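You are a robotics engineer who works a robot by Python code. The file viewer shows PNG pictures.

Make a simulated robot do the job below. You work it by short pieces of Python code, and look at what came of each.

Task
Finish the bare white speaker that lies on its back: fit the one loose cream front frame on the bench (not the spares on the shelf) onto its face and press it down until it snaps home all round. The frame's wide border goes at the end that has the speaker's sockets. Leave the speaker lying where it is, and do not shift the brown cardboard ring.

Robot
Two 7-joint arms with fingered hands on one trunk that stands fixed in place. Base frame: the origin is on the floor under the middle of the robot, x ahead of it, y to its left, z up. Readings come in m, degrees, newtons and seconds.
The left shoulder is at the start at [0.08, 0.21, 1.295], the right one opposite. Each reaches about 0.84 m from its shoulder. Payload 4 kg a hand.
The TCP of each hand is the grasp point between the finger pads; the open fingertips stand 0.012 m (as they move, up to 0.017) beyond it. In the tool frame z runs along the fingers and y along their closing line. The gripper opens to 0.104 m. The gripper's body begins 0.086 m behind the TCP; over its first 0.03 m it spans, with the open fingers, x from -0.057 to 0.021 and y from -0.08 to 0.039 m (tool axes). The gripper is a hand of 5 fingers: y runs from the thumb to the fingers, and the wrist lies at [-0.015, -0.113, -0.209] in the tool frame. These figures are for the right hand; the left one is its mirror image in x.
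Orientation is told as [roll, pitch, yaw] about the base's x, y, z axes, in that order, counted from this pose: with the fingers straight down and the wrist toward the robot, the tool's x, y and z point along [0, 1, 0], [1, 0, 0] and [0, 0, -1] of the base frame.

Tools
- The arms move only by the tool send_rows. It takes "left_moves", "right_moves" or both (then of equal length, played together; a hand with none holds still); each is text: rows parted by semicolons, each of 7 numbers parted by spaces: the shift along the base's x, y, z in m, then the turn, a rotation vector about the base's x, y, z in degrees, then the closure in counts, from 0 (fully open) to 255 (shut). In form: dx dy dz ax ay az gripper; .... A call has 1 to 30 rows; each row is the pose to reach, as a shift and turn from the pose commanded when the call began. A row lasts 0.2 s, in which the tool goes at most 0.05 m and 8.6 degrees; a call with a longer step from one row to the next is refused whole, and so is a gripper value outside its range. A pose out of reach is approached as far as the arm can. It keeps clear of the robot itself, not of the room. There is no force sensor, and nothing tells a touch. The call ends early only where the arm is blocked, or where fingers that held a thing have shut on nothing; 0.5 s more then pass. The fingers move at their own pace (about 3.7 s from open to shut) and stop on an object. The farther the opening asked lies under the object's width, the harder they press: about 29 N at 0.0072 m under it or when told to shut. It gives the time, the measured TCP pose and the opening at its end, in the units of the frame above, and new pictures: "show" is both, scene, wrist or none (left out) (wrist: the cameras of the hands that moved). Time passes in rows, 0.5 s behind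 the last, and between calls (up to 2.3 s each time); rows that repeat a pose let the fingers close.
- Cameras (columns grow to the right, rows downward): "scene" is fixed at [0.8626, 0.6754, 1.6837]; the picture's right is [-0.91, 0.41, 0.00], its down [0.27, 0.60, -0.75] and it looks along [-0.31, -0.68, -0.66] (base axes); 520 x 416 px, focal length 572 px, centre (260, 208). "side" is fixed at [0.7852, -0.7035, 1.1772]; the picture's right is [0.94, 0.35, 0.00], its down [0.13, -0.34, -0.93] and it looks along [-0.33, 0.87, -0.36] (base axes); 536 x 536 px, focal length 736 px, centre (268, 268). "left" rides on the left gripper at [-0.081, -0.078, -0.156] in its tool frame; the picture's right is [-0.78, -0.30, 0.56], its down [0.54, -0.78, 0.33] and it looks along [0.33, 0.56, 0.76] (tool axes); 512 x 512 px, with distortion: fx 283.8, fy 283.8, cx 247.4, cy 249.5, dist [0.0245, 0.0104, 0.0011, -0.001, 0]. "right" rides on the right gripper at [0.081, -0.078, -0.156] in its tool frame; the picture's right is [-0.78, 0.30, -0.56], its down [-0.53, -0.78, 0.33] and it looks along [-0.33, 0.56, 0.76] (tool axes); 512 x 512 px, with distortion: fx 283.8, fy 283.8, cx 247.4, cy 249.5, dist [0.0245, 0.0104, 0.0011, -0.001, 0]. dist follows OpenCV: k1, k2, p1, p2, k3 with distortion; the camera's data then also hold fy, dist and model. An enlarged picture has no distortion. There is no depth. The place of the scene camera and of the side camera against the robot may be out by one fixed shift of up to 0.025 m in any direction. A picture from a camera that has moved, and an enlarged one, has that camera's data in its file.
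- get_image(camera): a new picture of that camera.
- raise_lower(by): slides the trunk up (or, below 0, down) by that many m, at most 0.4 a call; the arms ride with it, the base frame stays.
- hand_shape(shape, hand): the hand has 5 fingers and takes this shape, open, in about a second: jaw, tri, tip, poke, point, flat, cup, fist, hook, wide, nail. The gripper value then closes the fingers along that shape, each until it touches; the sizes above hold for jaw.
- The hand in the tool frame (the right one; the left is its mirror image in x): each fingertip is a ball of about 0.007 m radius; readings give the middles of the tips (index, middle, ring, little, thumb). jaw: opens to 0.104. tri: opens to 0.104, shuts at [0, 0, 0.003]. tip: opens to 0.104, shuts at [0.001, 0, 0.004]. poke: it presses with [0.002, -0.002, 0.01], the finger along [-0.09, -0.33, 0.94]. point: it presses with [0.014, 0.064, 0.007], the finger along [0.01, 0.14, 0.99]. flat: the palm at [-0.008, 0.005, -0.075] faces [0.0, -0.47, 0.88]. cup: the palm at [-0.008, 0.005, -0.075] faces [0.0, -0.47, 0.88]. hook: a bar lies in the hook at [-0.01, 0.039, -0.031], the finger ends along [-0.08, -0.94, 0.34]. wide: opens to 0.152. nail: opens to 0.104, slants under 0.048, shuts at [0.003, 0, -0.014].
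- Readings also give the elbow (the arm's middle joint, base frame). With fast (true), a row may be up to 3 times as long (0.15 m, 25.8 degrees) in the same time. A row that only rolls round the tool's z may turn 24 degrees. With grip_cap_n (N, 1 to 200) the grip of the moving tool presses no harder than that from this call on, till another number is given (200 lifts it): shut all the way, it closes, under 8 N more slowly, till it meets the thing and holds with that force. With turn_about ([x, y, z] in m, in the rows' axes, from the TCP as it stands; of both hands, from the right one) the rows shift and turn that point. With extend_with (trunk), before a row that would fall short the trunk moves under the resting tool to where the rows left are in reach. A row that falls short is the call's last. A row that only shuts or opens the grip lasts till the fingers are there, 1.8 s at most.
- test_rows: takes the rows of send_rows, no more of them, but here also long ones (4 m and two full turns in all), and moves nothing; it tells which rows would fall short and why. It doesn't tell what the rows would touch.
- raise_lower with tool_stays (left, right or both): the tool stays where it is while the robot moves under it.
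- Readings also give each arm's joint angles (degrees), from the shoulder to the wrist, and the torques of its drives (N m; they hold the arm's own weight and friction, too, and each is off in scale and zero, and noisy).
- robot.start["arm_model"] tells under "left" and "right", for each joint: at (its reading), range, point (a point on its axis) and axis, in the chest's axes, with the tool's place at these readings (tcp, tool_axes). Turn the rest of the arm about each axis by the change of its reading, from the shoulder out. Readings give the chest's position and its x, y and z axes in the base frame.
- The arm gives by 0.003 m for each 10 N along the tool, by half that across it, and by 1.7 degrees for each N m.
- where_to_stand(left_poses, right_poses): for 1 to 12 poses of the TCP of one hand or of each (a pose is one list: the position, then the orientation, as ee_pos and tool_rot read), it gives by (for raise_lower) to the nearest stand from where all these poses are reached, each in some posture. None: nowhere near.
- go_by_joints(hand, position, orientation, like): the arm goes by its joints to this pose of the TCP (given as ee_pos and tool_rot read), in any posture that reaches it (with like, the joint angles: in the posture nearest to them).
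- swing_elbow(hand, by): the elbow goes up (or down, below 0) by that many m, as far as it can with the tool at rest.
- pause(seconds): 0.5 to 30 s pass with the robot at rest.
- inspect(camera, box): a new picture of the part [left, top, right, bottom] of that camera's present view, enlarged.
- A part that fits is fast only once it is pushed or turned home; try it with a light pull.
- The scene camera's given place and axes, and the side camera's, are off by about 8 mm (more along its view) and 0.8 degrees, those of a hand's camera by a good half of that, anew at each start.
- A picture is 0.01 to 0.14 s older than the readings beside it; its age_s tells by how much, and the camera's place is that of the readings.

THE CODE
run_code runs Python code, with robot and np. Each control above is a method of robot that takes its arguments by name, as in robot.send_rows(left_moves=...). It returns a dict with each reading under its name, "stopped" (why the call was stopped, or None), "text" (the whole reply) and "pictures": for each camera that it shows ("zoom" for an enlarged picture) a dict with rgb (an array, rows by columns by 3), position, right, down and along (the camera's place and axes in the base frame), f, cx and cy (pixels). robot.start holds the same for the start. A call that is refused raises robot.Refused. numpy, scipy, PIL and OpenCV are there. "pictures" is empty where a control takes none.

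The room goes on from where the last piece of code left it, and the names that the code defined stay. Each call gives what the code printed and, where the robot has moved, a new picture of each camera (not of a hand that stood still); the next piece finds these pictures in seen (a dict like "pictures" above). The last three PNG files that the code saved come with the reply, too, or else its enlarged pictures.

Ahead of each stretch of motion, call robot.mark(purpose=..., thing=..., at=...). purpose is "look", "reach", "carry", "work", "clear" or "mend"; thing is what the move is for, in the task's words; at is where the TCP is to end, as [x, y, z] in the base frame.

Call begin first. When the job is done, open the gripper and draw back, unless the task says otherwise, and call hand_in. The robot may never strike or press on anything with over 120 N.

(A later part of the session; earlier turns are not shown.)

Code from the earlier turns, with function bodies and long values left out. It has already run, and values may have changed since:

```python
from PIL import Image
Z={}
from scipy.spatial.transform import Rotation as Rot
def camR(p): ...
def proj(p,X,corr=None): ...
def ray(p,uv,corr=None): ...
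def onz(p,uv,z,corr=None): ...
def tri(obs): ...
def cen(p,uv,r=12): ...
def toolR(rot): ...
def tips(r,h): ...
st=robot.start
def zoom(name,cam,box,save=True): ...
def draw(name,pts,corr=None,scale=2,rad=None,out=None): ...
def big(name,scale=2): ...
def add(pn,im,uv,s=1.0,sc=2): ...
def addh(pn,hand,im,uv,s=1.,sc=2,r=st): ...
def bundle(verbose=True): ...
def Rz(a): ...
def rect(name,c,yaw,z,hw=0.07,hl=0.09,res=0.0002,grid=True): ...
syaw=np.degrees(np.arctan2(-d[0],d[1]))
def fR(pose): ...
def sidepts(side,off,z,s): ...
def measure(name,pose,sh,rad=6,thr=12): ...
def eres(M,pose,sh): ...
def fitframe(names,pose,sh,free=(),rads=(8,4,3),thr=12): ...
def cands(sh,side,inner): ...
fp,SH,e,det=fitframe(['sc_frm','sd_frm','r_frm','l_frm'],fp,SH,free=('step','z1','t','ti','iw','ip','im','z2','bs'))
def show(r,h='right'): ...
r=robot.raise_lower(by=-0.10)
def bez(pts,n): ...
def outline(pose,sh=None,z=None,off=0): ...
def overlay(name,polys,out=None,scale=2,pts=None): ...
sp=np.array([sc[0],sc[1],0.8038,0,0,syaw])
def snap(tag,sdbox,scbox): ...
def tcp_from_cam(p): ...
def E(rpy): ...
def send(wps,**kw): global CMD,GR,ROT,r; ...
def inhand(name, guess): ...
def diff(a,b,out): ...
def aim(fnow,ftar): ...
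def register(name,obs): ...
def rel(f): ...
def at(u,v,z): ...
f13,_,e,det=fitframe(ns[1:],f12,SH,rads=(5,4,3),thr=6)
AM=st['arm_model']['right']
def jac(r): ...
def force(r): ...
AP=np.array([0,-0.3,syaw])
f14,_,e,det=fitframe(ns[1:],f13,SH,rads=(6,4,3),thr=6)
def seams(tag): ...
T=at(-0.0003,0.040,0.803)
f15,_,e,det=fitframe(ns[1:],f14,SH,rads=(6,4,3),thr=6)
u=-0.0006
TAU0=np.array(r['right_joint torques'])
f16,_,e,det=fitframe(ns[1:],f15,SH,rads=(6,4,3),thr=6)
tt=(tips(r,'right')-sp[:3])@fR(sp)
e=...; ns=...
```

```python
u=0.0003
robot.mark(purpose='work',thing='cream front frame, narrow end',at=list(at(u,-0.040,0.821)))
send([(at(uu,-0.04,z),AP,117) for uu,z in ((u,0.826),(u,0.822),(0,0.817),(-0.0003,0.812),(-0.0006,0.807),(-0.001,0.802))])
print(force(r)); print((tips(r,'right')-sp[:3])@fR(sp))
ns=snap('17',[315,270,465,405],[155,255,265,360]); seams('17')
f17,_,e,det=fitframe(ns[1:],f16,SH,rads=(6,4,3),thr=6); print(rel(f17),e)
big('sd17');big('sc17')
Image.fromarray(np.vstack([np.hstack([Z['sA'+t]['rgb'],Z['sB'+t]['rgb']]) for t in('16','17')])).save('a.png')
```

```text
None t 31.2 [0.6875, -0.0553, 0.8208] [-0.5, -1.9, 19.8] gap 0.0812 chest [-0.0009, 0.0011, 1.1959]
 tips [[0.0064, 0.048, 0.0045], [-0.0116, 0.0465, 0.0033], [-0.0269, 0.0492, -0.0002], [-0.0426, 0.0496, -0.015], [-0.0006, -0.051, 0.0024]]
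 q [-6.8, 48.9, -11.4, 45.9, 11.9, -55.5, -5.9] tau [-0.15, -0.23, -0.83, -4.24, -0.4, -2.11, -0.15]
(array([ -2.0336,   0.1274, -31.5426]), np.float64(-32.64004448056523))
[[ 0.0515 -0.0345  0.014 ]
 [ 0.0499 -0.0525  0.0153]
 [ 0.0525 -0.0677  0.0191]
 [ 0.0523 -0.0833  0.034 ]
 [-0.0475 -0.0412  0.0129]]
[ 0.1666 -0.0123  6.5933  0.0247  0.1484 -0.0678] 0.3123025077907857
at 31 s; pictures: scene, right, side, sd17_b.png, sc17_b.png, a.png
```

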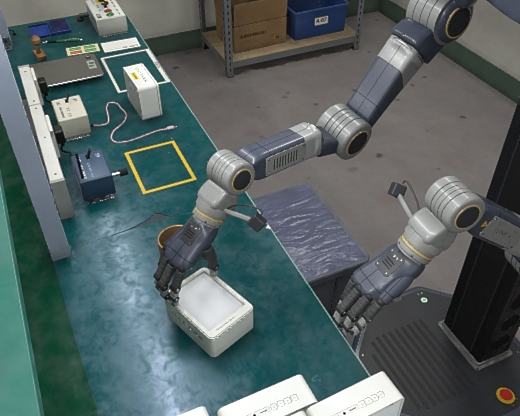

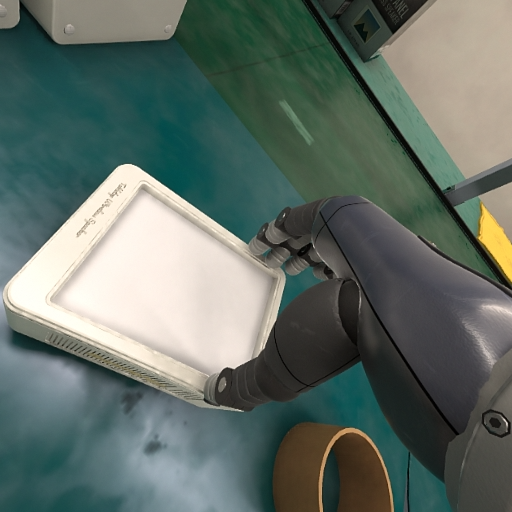

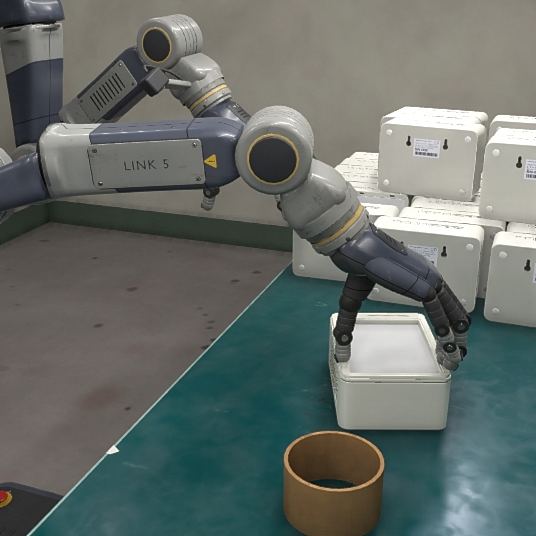

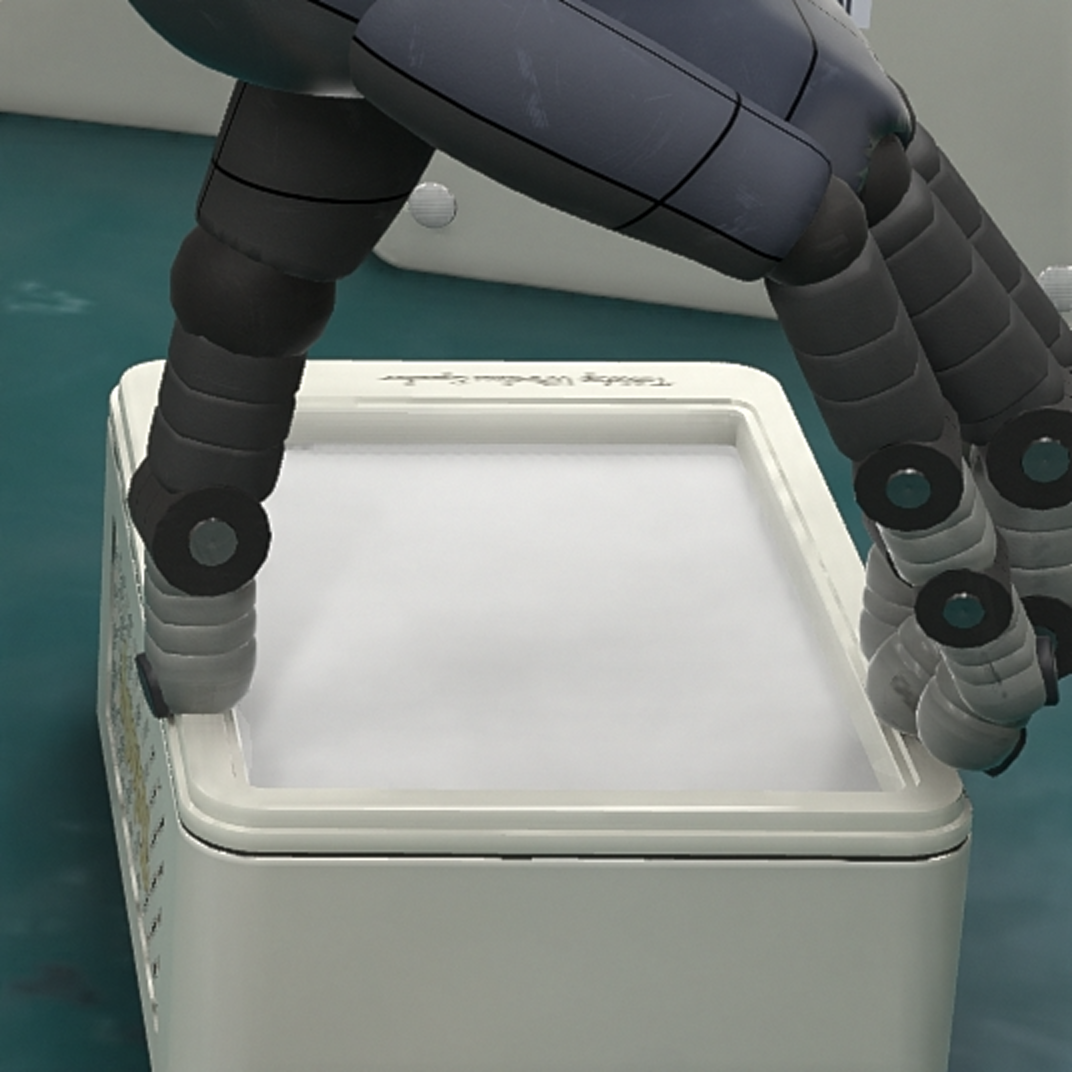

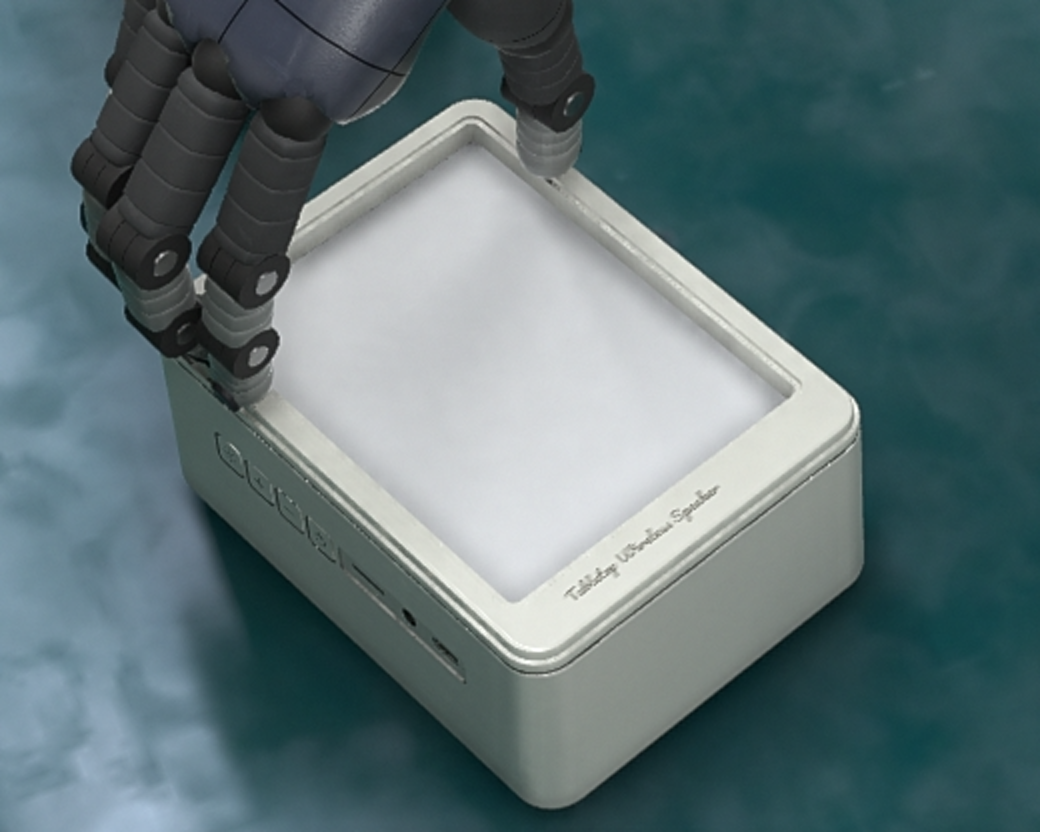

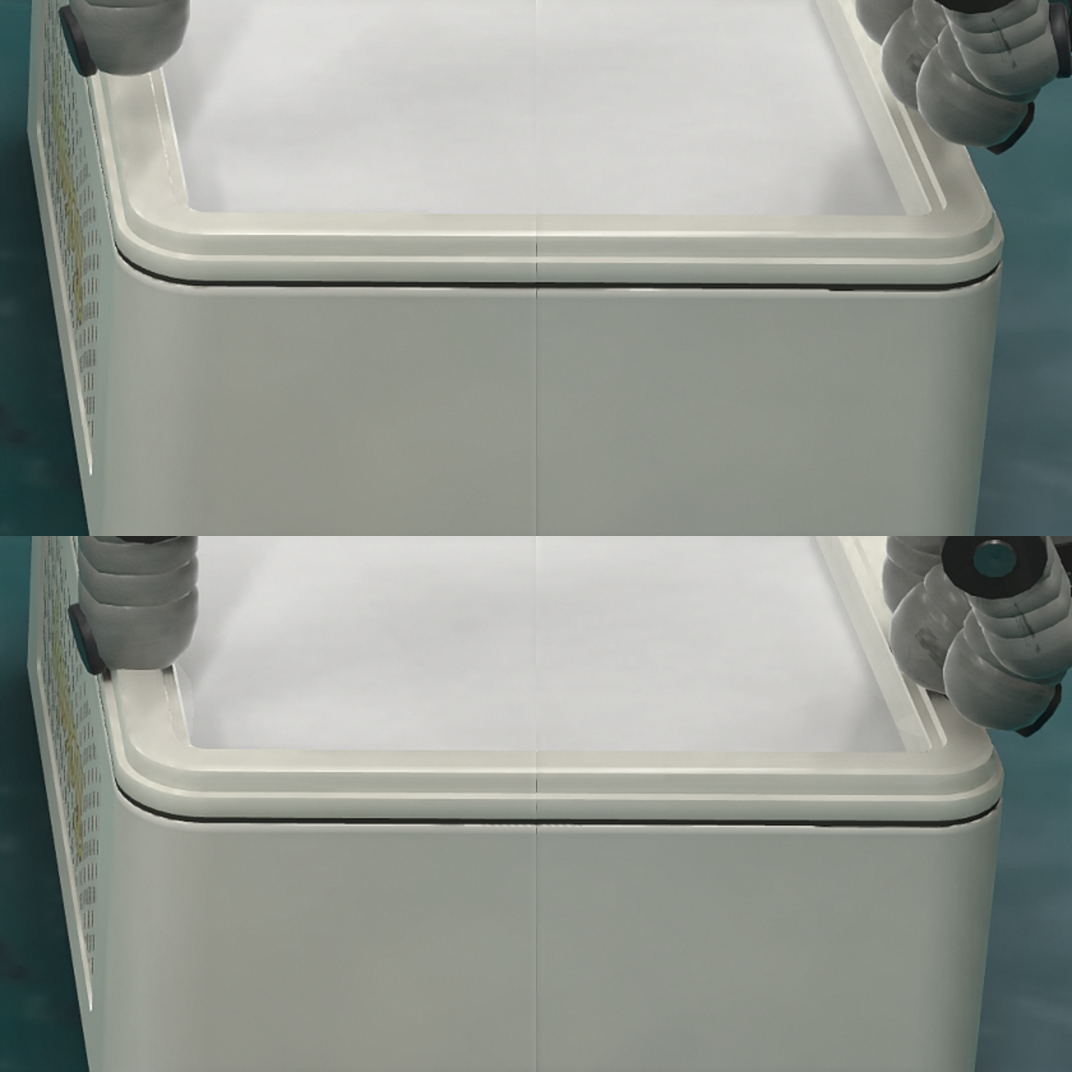

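```python
zoom('fin1','scene',[112,58,174,124],False); big('fin1')
zoom('fin2','scene',[75,0,145,50],False); big('fin2')
zoom('fin3','side',[370,95,536,261],False); big('fin3')
```

```text
at 31 s; pictures: fin1_b.png, fin2_b.png, fin3_b.png
```

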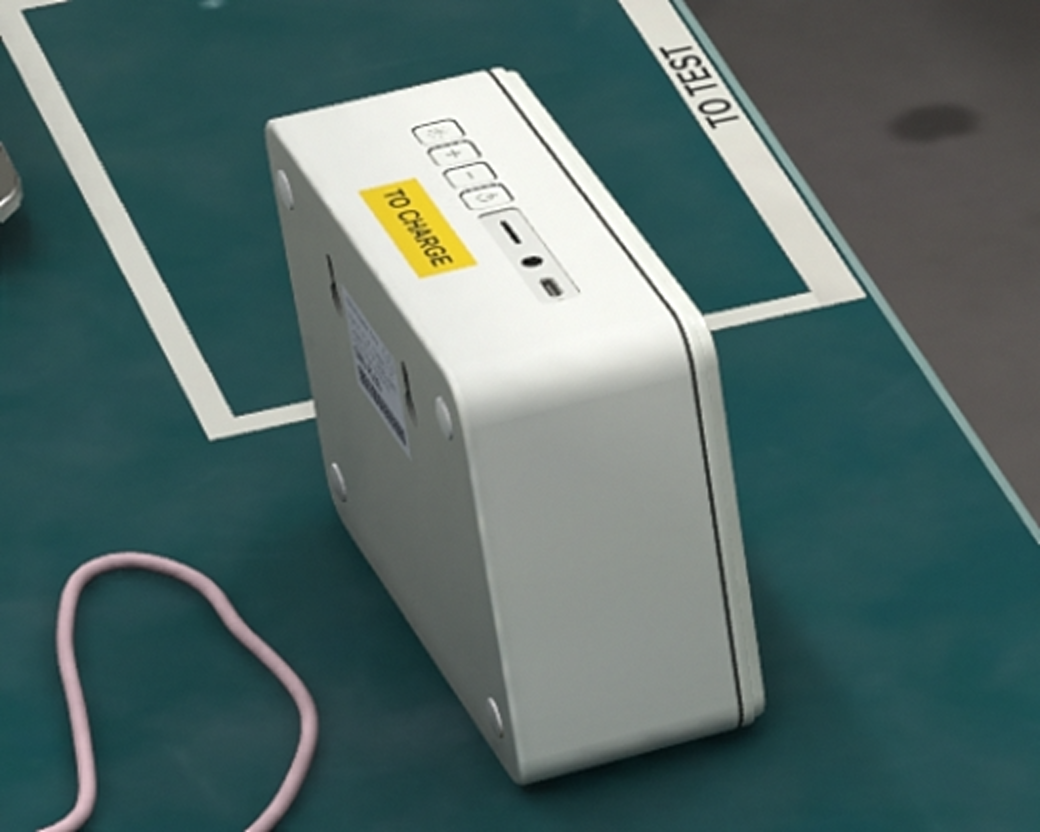

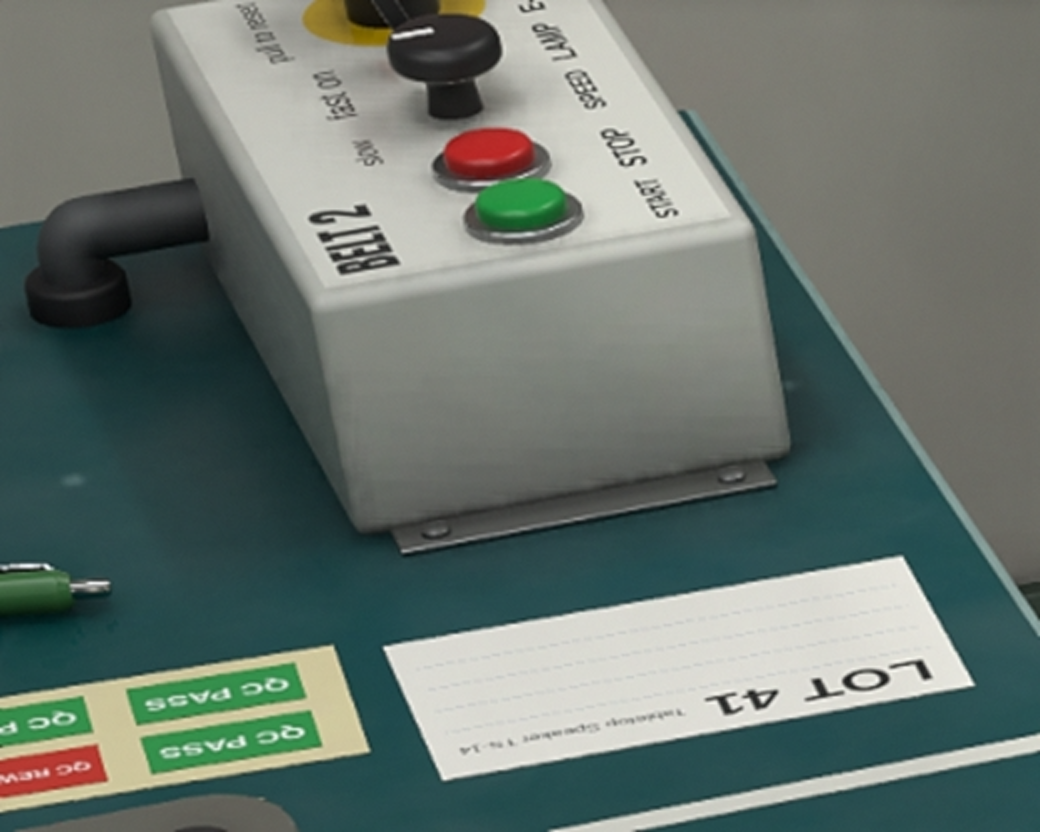

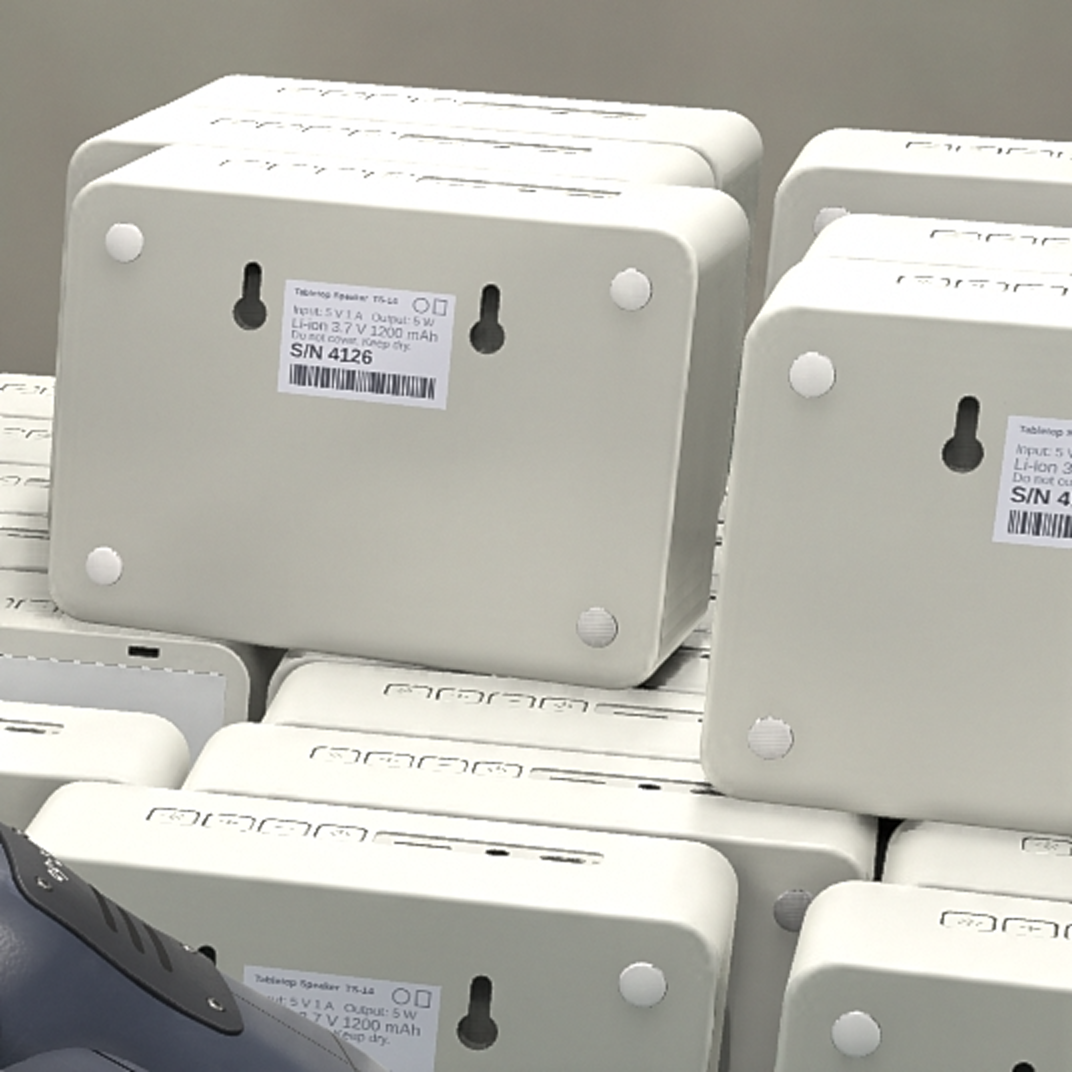

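```python
AG=np.array([0,-2.0,syaw]); G=at(0,0.004,0.8068)
robot.mark(purpose='reach',thing='cream front frame',at=list(G))
w=[(at(-0.0005,-0.04,0.812),AP,117),(at(0,-0.04,0.824),AP,117),(at(0,-0.038,0.832),AP,117),(at(0,-0.028,0.834),AP,100),(at(0,-0.014,0.833),(AP+AG)/2,82),(at(0,-0.002,0.831),AG,64),(at(0,0.003,0.828),AG,54),(at(0,0.004,0.823),AG,54),(at(0,0.004,0.816),AG,54),(at(0,0.004,0.810),AG,54),(G,AG,54)]
send(w,grip_cap_n=8)
TAU0=np.array(r['right_joint torques'])
if not r['stopped']:
    send([(G,AG,95)]); print(force(r)); print((tips(r,'right')-sp[:3])@fR(sp))
ns=snap('18',[315,285,465,435],[155,255,265,360])
for n in ns: big(n)
```

```text
None t 33.9 [0.6687, -0.0145, 0.8047] [0.2, -2.0, 19.9] gap 0.1173 chest [0.0023, 0.0005, 1.1964]
 tips [[0.0056, 0.0658, -0.0013], [-0.0103, 0.0665, 0.0004], [-0.0286, 0.0677, -0.0043], [-0.0427, 0.0631, -0.0233], [-0.0002, -0.0673, -0.0028]]
 q [-10.8, 46.0, -12.3, 48.4, 9.0, -54.6, 0.1] tau [0.22, 20.81, 0.74, 7.51, 0.05, 1.21, -0.03]
None t 35.3 [0.6702, -0.0146, 0.8053] [0.3, -2.1, 19.9] gap 0.1084 chest [0.0023, 0.0005, 1.1965]
 tips [[0.006, 0.0605, 0.0026], [-0.0112, 0.0604, 0.0018], [-0.0278, 0.0589, -0.0005], [-0.0421, 0.0535, -0.0162], [-0.0006, -0.06, 0.0005]]
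 q [-10.8, 45.8, -12.3, 48.7, 9.0, -54.6, 0.0] tau [0.13, 19.99, 0.73, 6.61, 0.03, 0.65, 0.01]
(array([-0.8953, -0.2763, -1.1254]), np.float64(-1.6682197305592799))
[[ 0.0616  0.0094  0.0012]
 [ 0.0614 -0.0078  0.0019]
 [ 0.0598 -0.0244  0.004 ]
 [ 0.0538 -0.0388  0.0194]
 [-0.0589  0.0029 -0.0012]]
at 35 s; pictures: scene, right, side, r18_b.png, sd18_b.png, sc18_b.png
```

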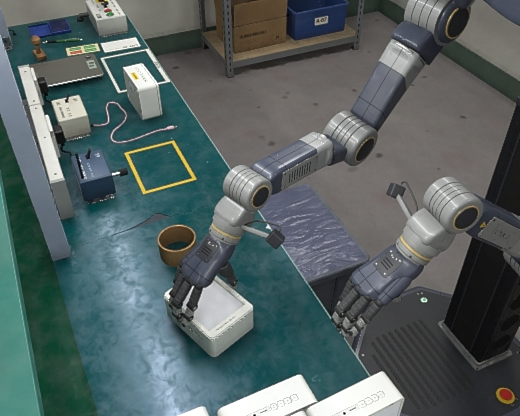

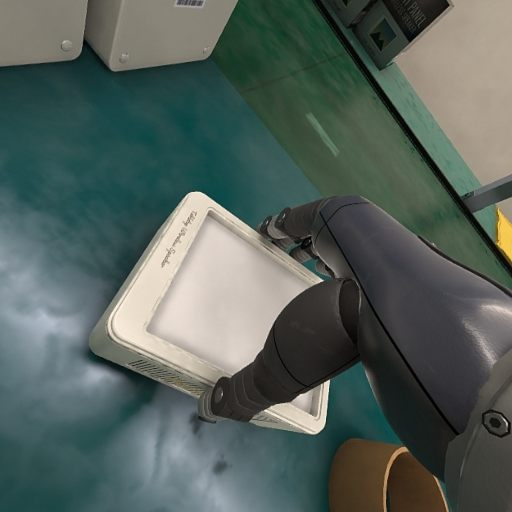

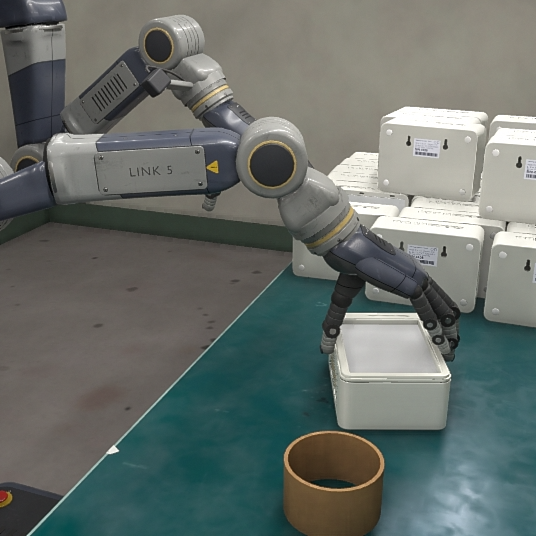

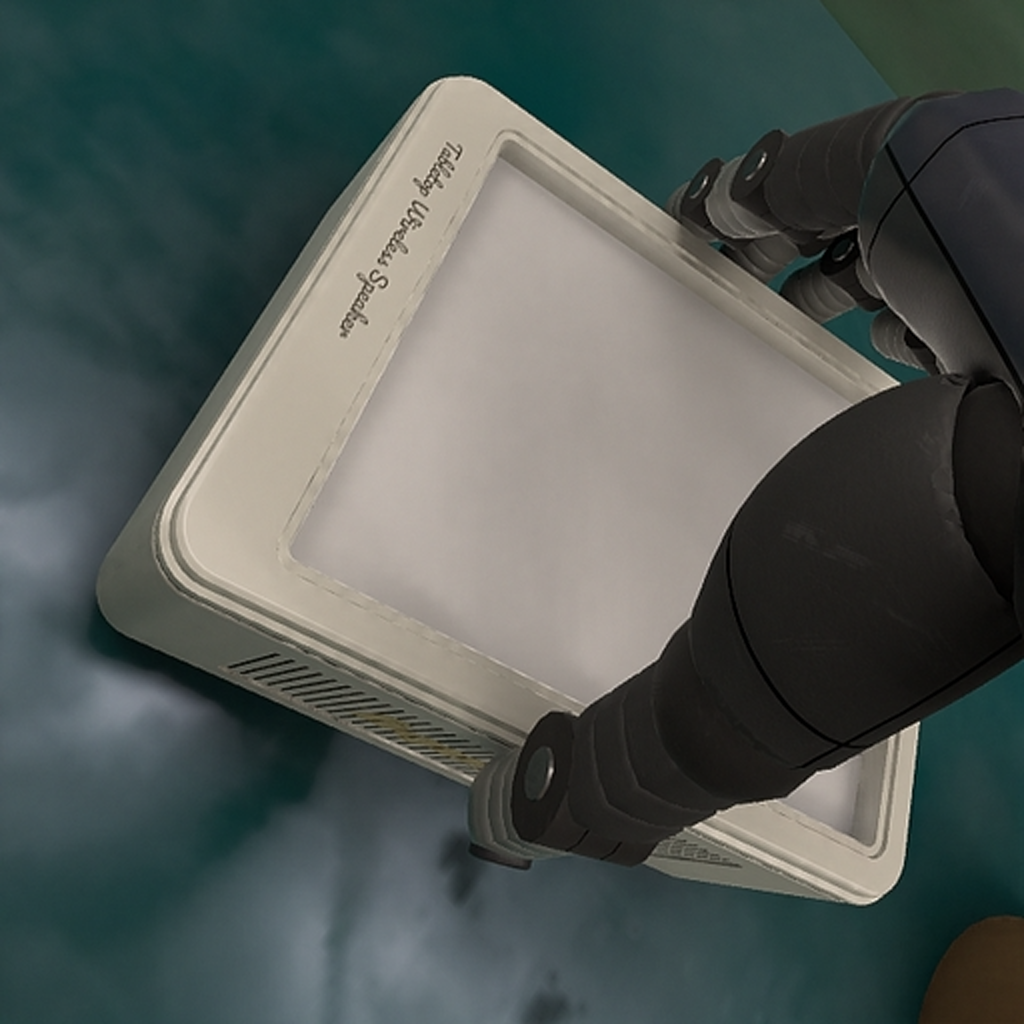

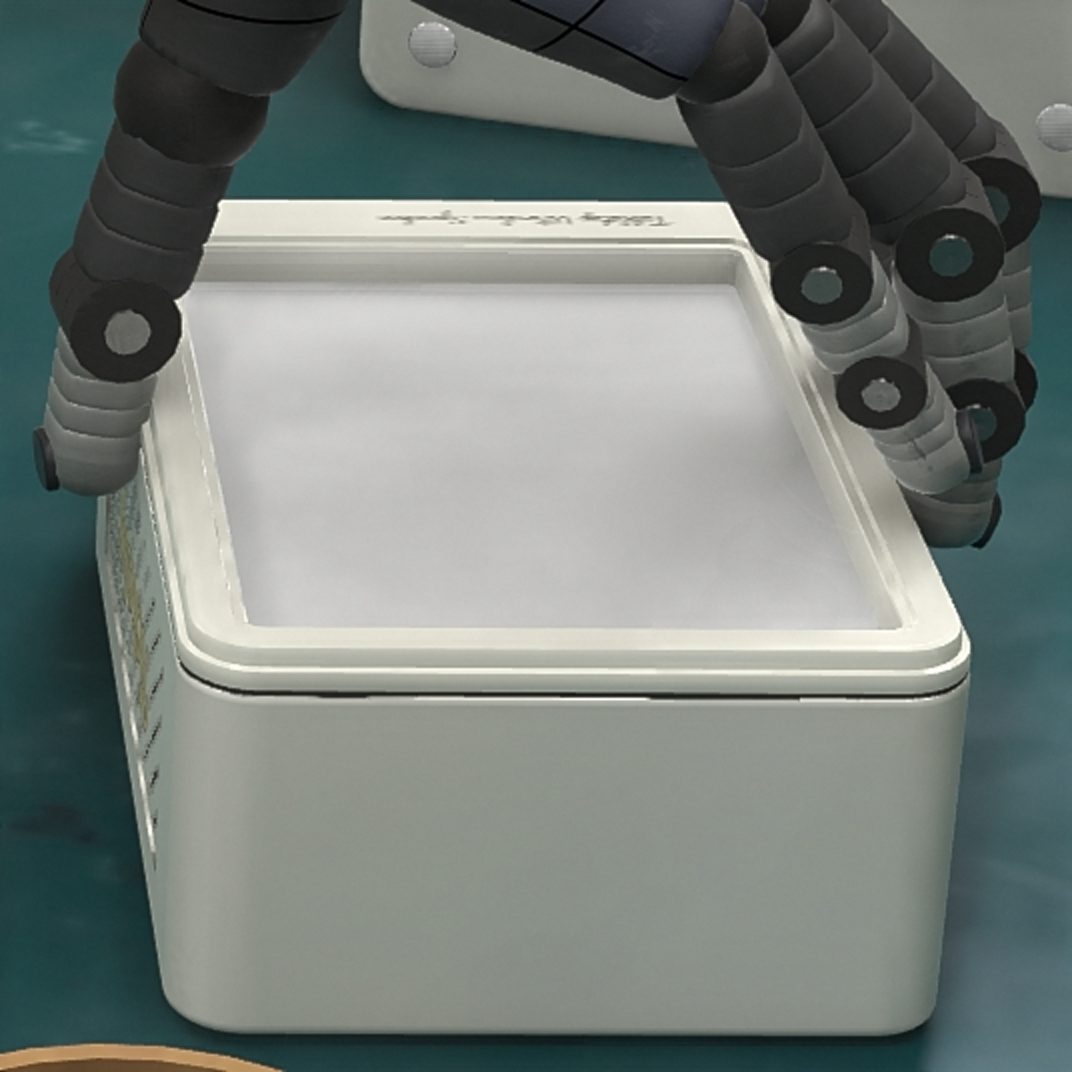

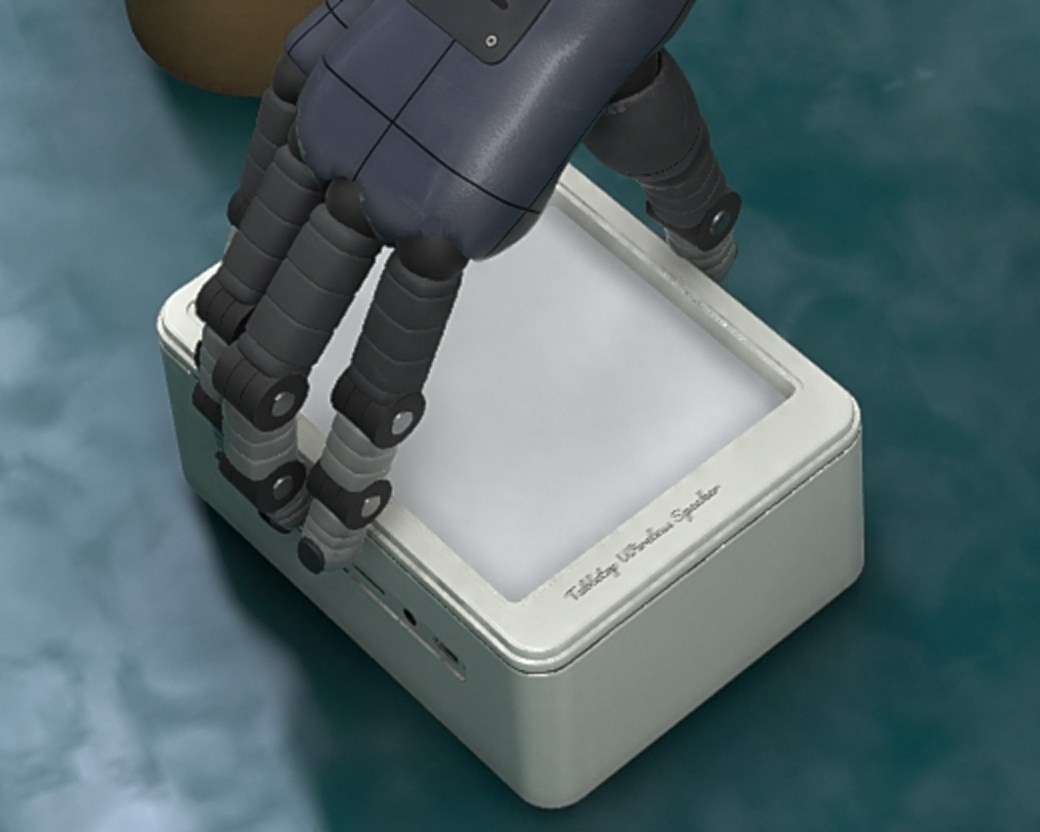

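```python
robot.mark(purpose='work',thing='cream front frame, light pull',at=list(G+[0,0,0.0035]))
send([(G+[0,0,0.002],AG,95),(G+[0,0,0.0035],AG,95)]); print(force(r))
ns=snap('19',[315,285,465,435],[155,255,265,360])
for t in('18','19'):
    f,_,e,det=fitframe(['sd'+t,'sc'+t],f17,SH,rads=(6,4,3),thr=6); print(rel(f),e)
diff('sd18','sd19','d.png'); big('sd19'); big('sc19')
```

```text
None t 36.1 [0.6682, -0.0152, 0.8066] [0.0, -1.9, 20.1] gap 0.0999 chest [0.0034, 0.0009, 1.196]
 tips [[0.006, 0.0605, 0.0026], [-0.0112, 0.0604, 0.0018], [-0.0287, 0.0596, -0.0016], [-0.0421, 0.0535, -0.0162], [-0.0006, -0.06, 0.0005]]
 q [-10.9, 45.9, -12.4, 49.0, 8.8, -55.2, 0.2] tau [-0.77, 23.45, 0.68, 9.84, 0.08, 2.06, 0.15]
(array([0.0538, 1.6433, 4.4431]), np.float64(4.751559018211053))
[-0.1945 -0.0269  6.5273  0.0342 -0.0305 -0.3124] 0.45445866369456833
[-0.3056 -0.0006  6.552   0.0067 -0.0235 -0.4102] 0.4632945732008064
at 36 s; pictures: scene, right, side, d.png, sd19_b.png, sc19_b.png
```

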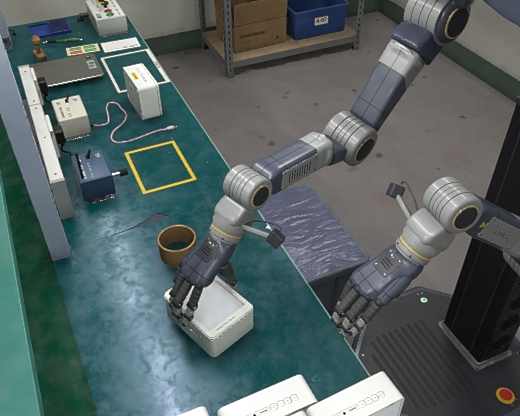

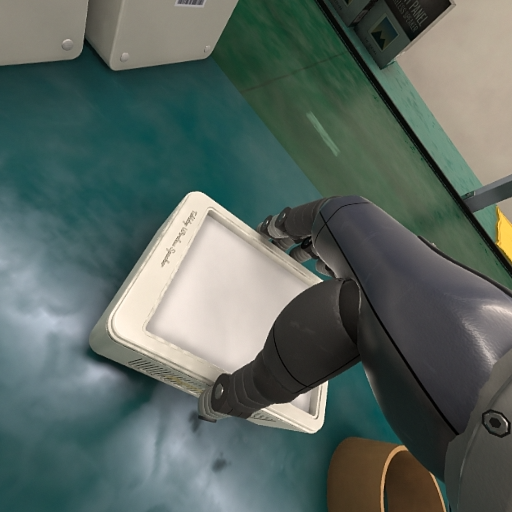

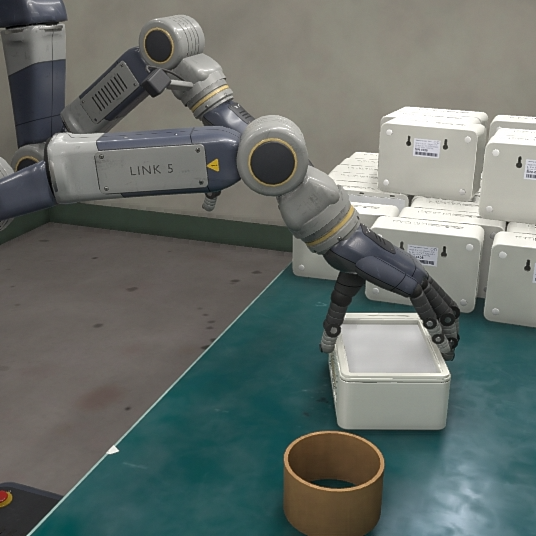

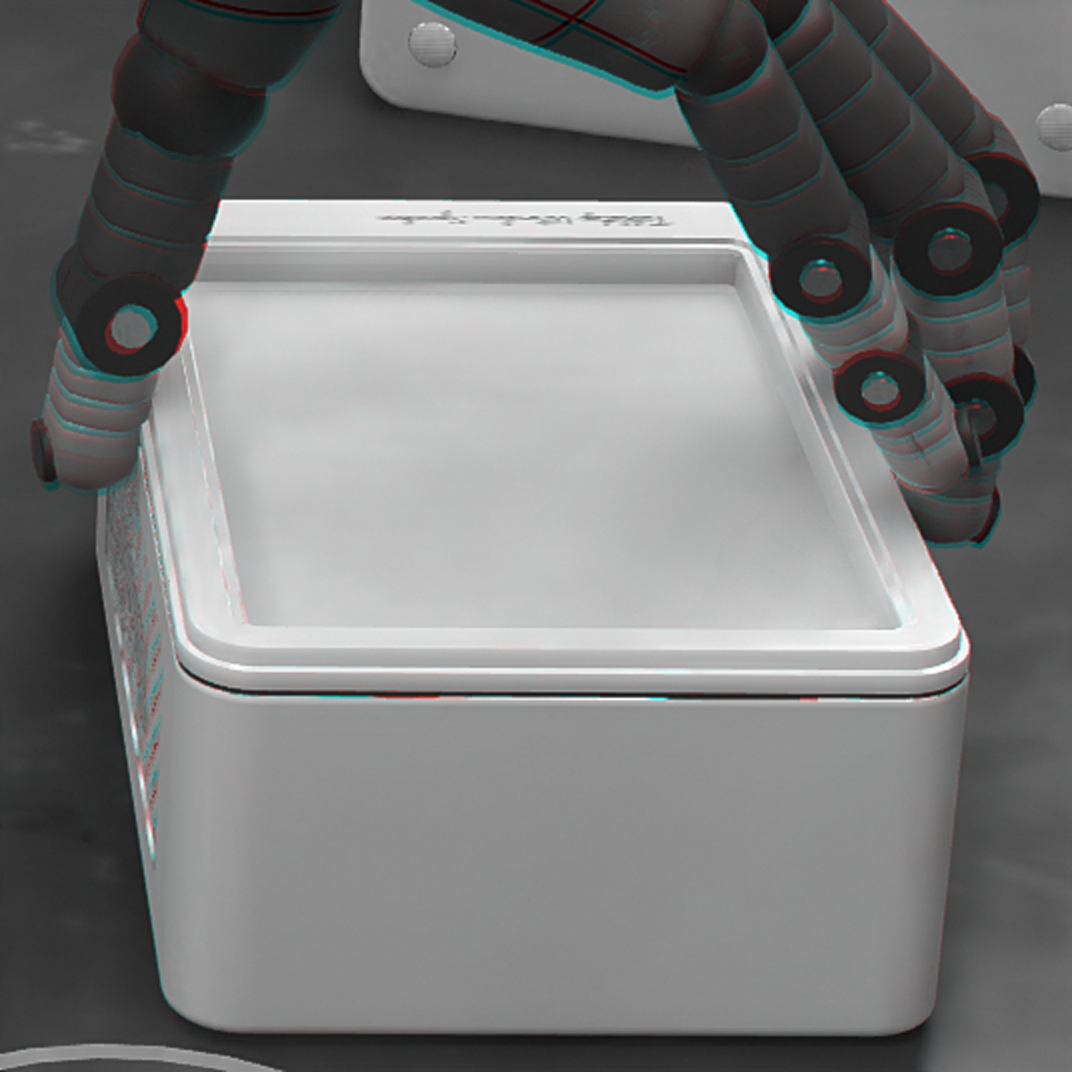

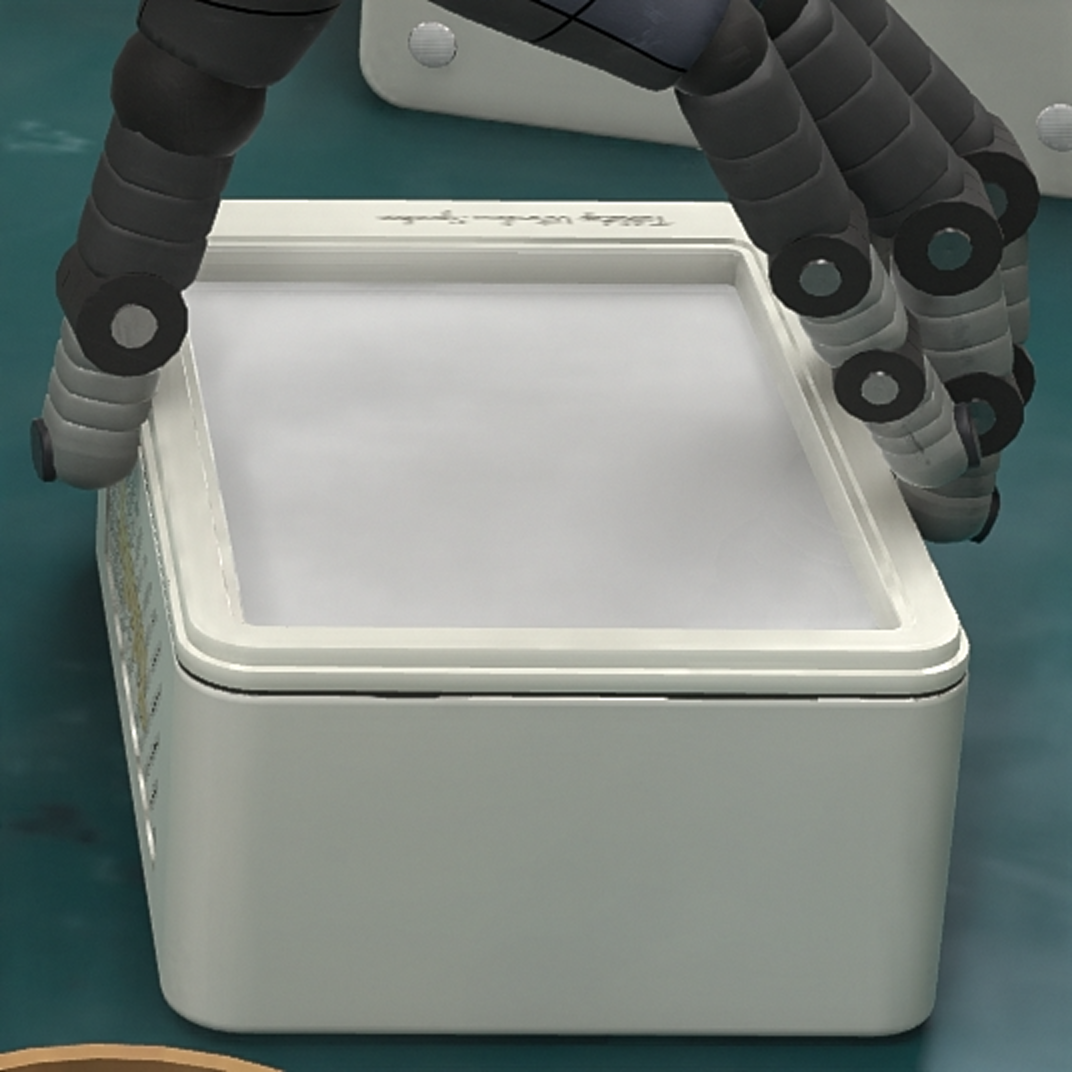

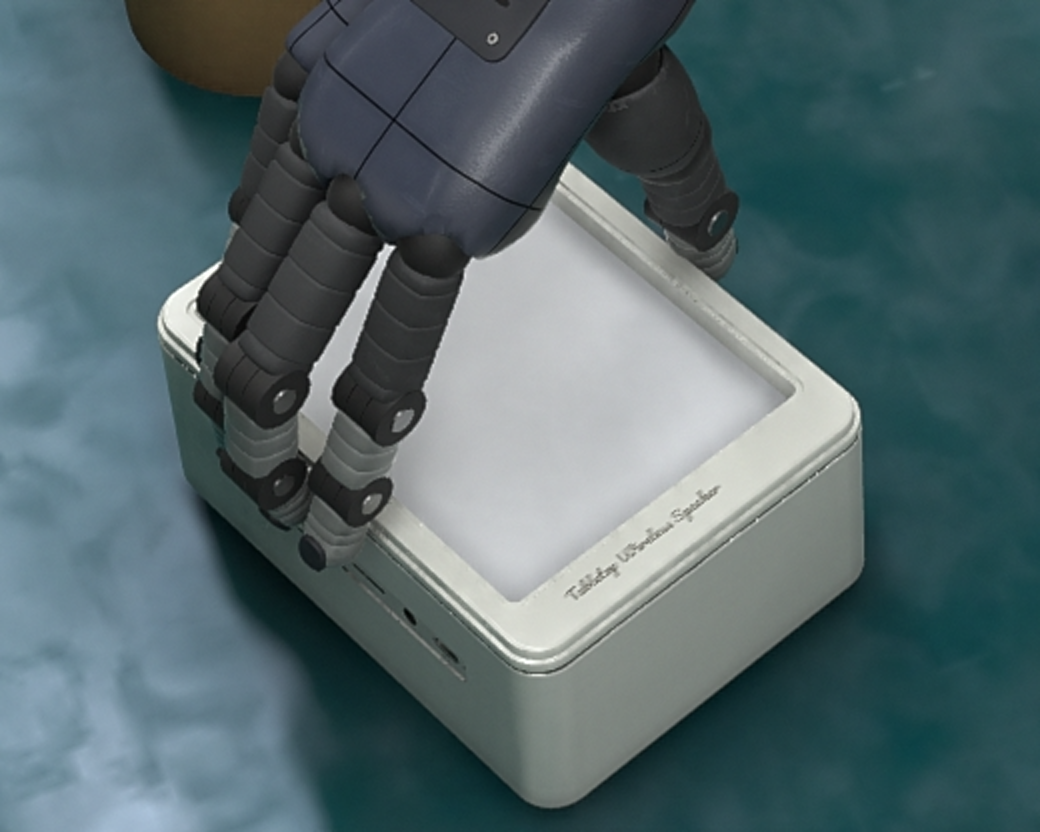

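```python
T=np.array([0.56,-0.13,0.95])
robot.mark(purpose='clear',thing='speaker with its frame',at=list(T))
c=G+[0,0,0.001]
w=[(c,AG,95),(c,AG,55)]+[(p,AG+(np.array([0,0,8])-AG)*max(0,(s-0.25)/0.75),max(0,55-11*(i+1))) for i,(p,s) in enumerate(bez([c,c+[0,0,0.09],c+[0,0,0.13],T],10))]
send(w)
zoom('sd20','side',[315,290,465,440],False); zoom('sc20','scene',[155,255,265,360],False)
f,_,e,det=fitframe(['sd20','sc20'],f17,SH,rads=(6,4,3),thr=6); print(rel(f),e)
zoom('ring_end','side',[235,370,425,536],False); diff('sd_frm','ring_end','d.png'); big('sd20'); big('sc20')
```

```text
None t 40.1 [0.5599, -0.1301, 0.9474] [0.3, -0.2, 8.1] gap 0.151 chest [0.0023, 0.0, 1.194]
 tips [[0.0061, 0.0824, -0.0138], [-0.011, 0.083, -0.0128], [-0.0267, 0.0842, -0.0168], [-0.0457, 0.0748, -0.0345], [-0.0003, -0.0844, -0.0152]]
 q [0.4, 36.7, -10.5, 95.9, 5.2, -94.6, 4.4] tau [-0.02, 17.07, 0.8, 5.43, 0.01, 1.09, -0.07]
[ 0.0955  0.3446  6.5865 -0.0215  0.0324 -0.0771] 0.26100667005496786
at 40 s; pictures: scene, right, side, d.png, sd20_b.png, sc20_b.png
```

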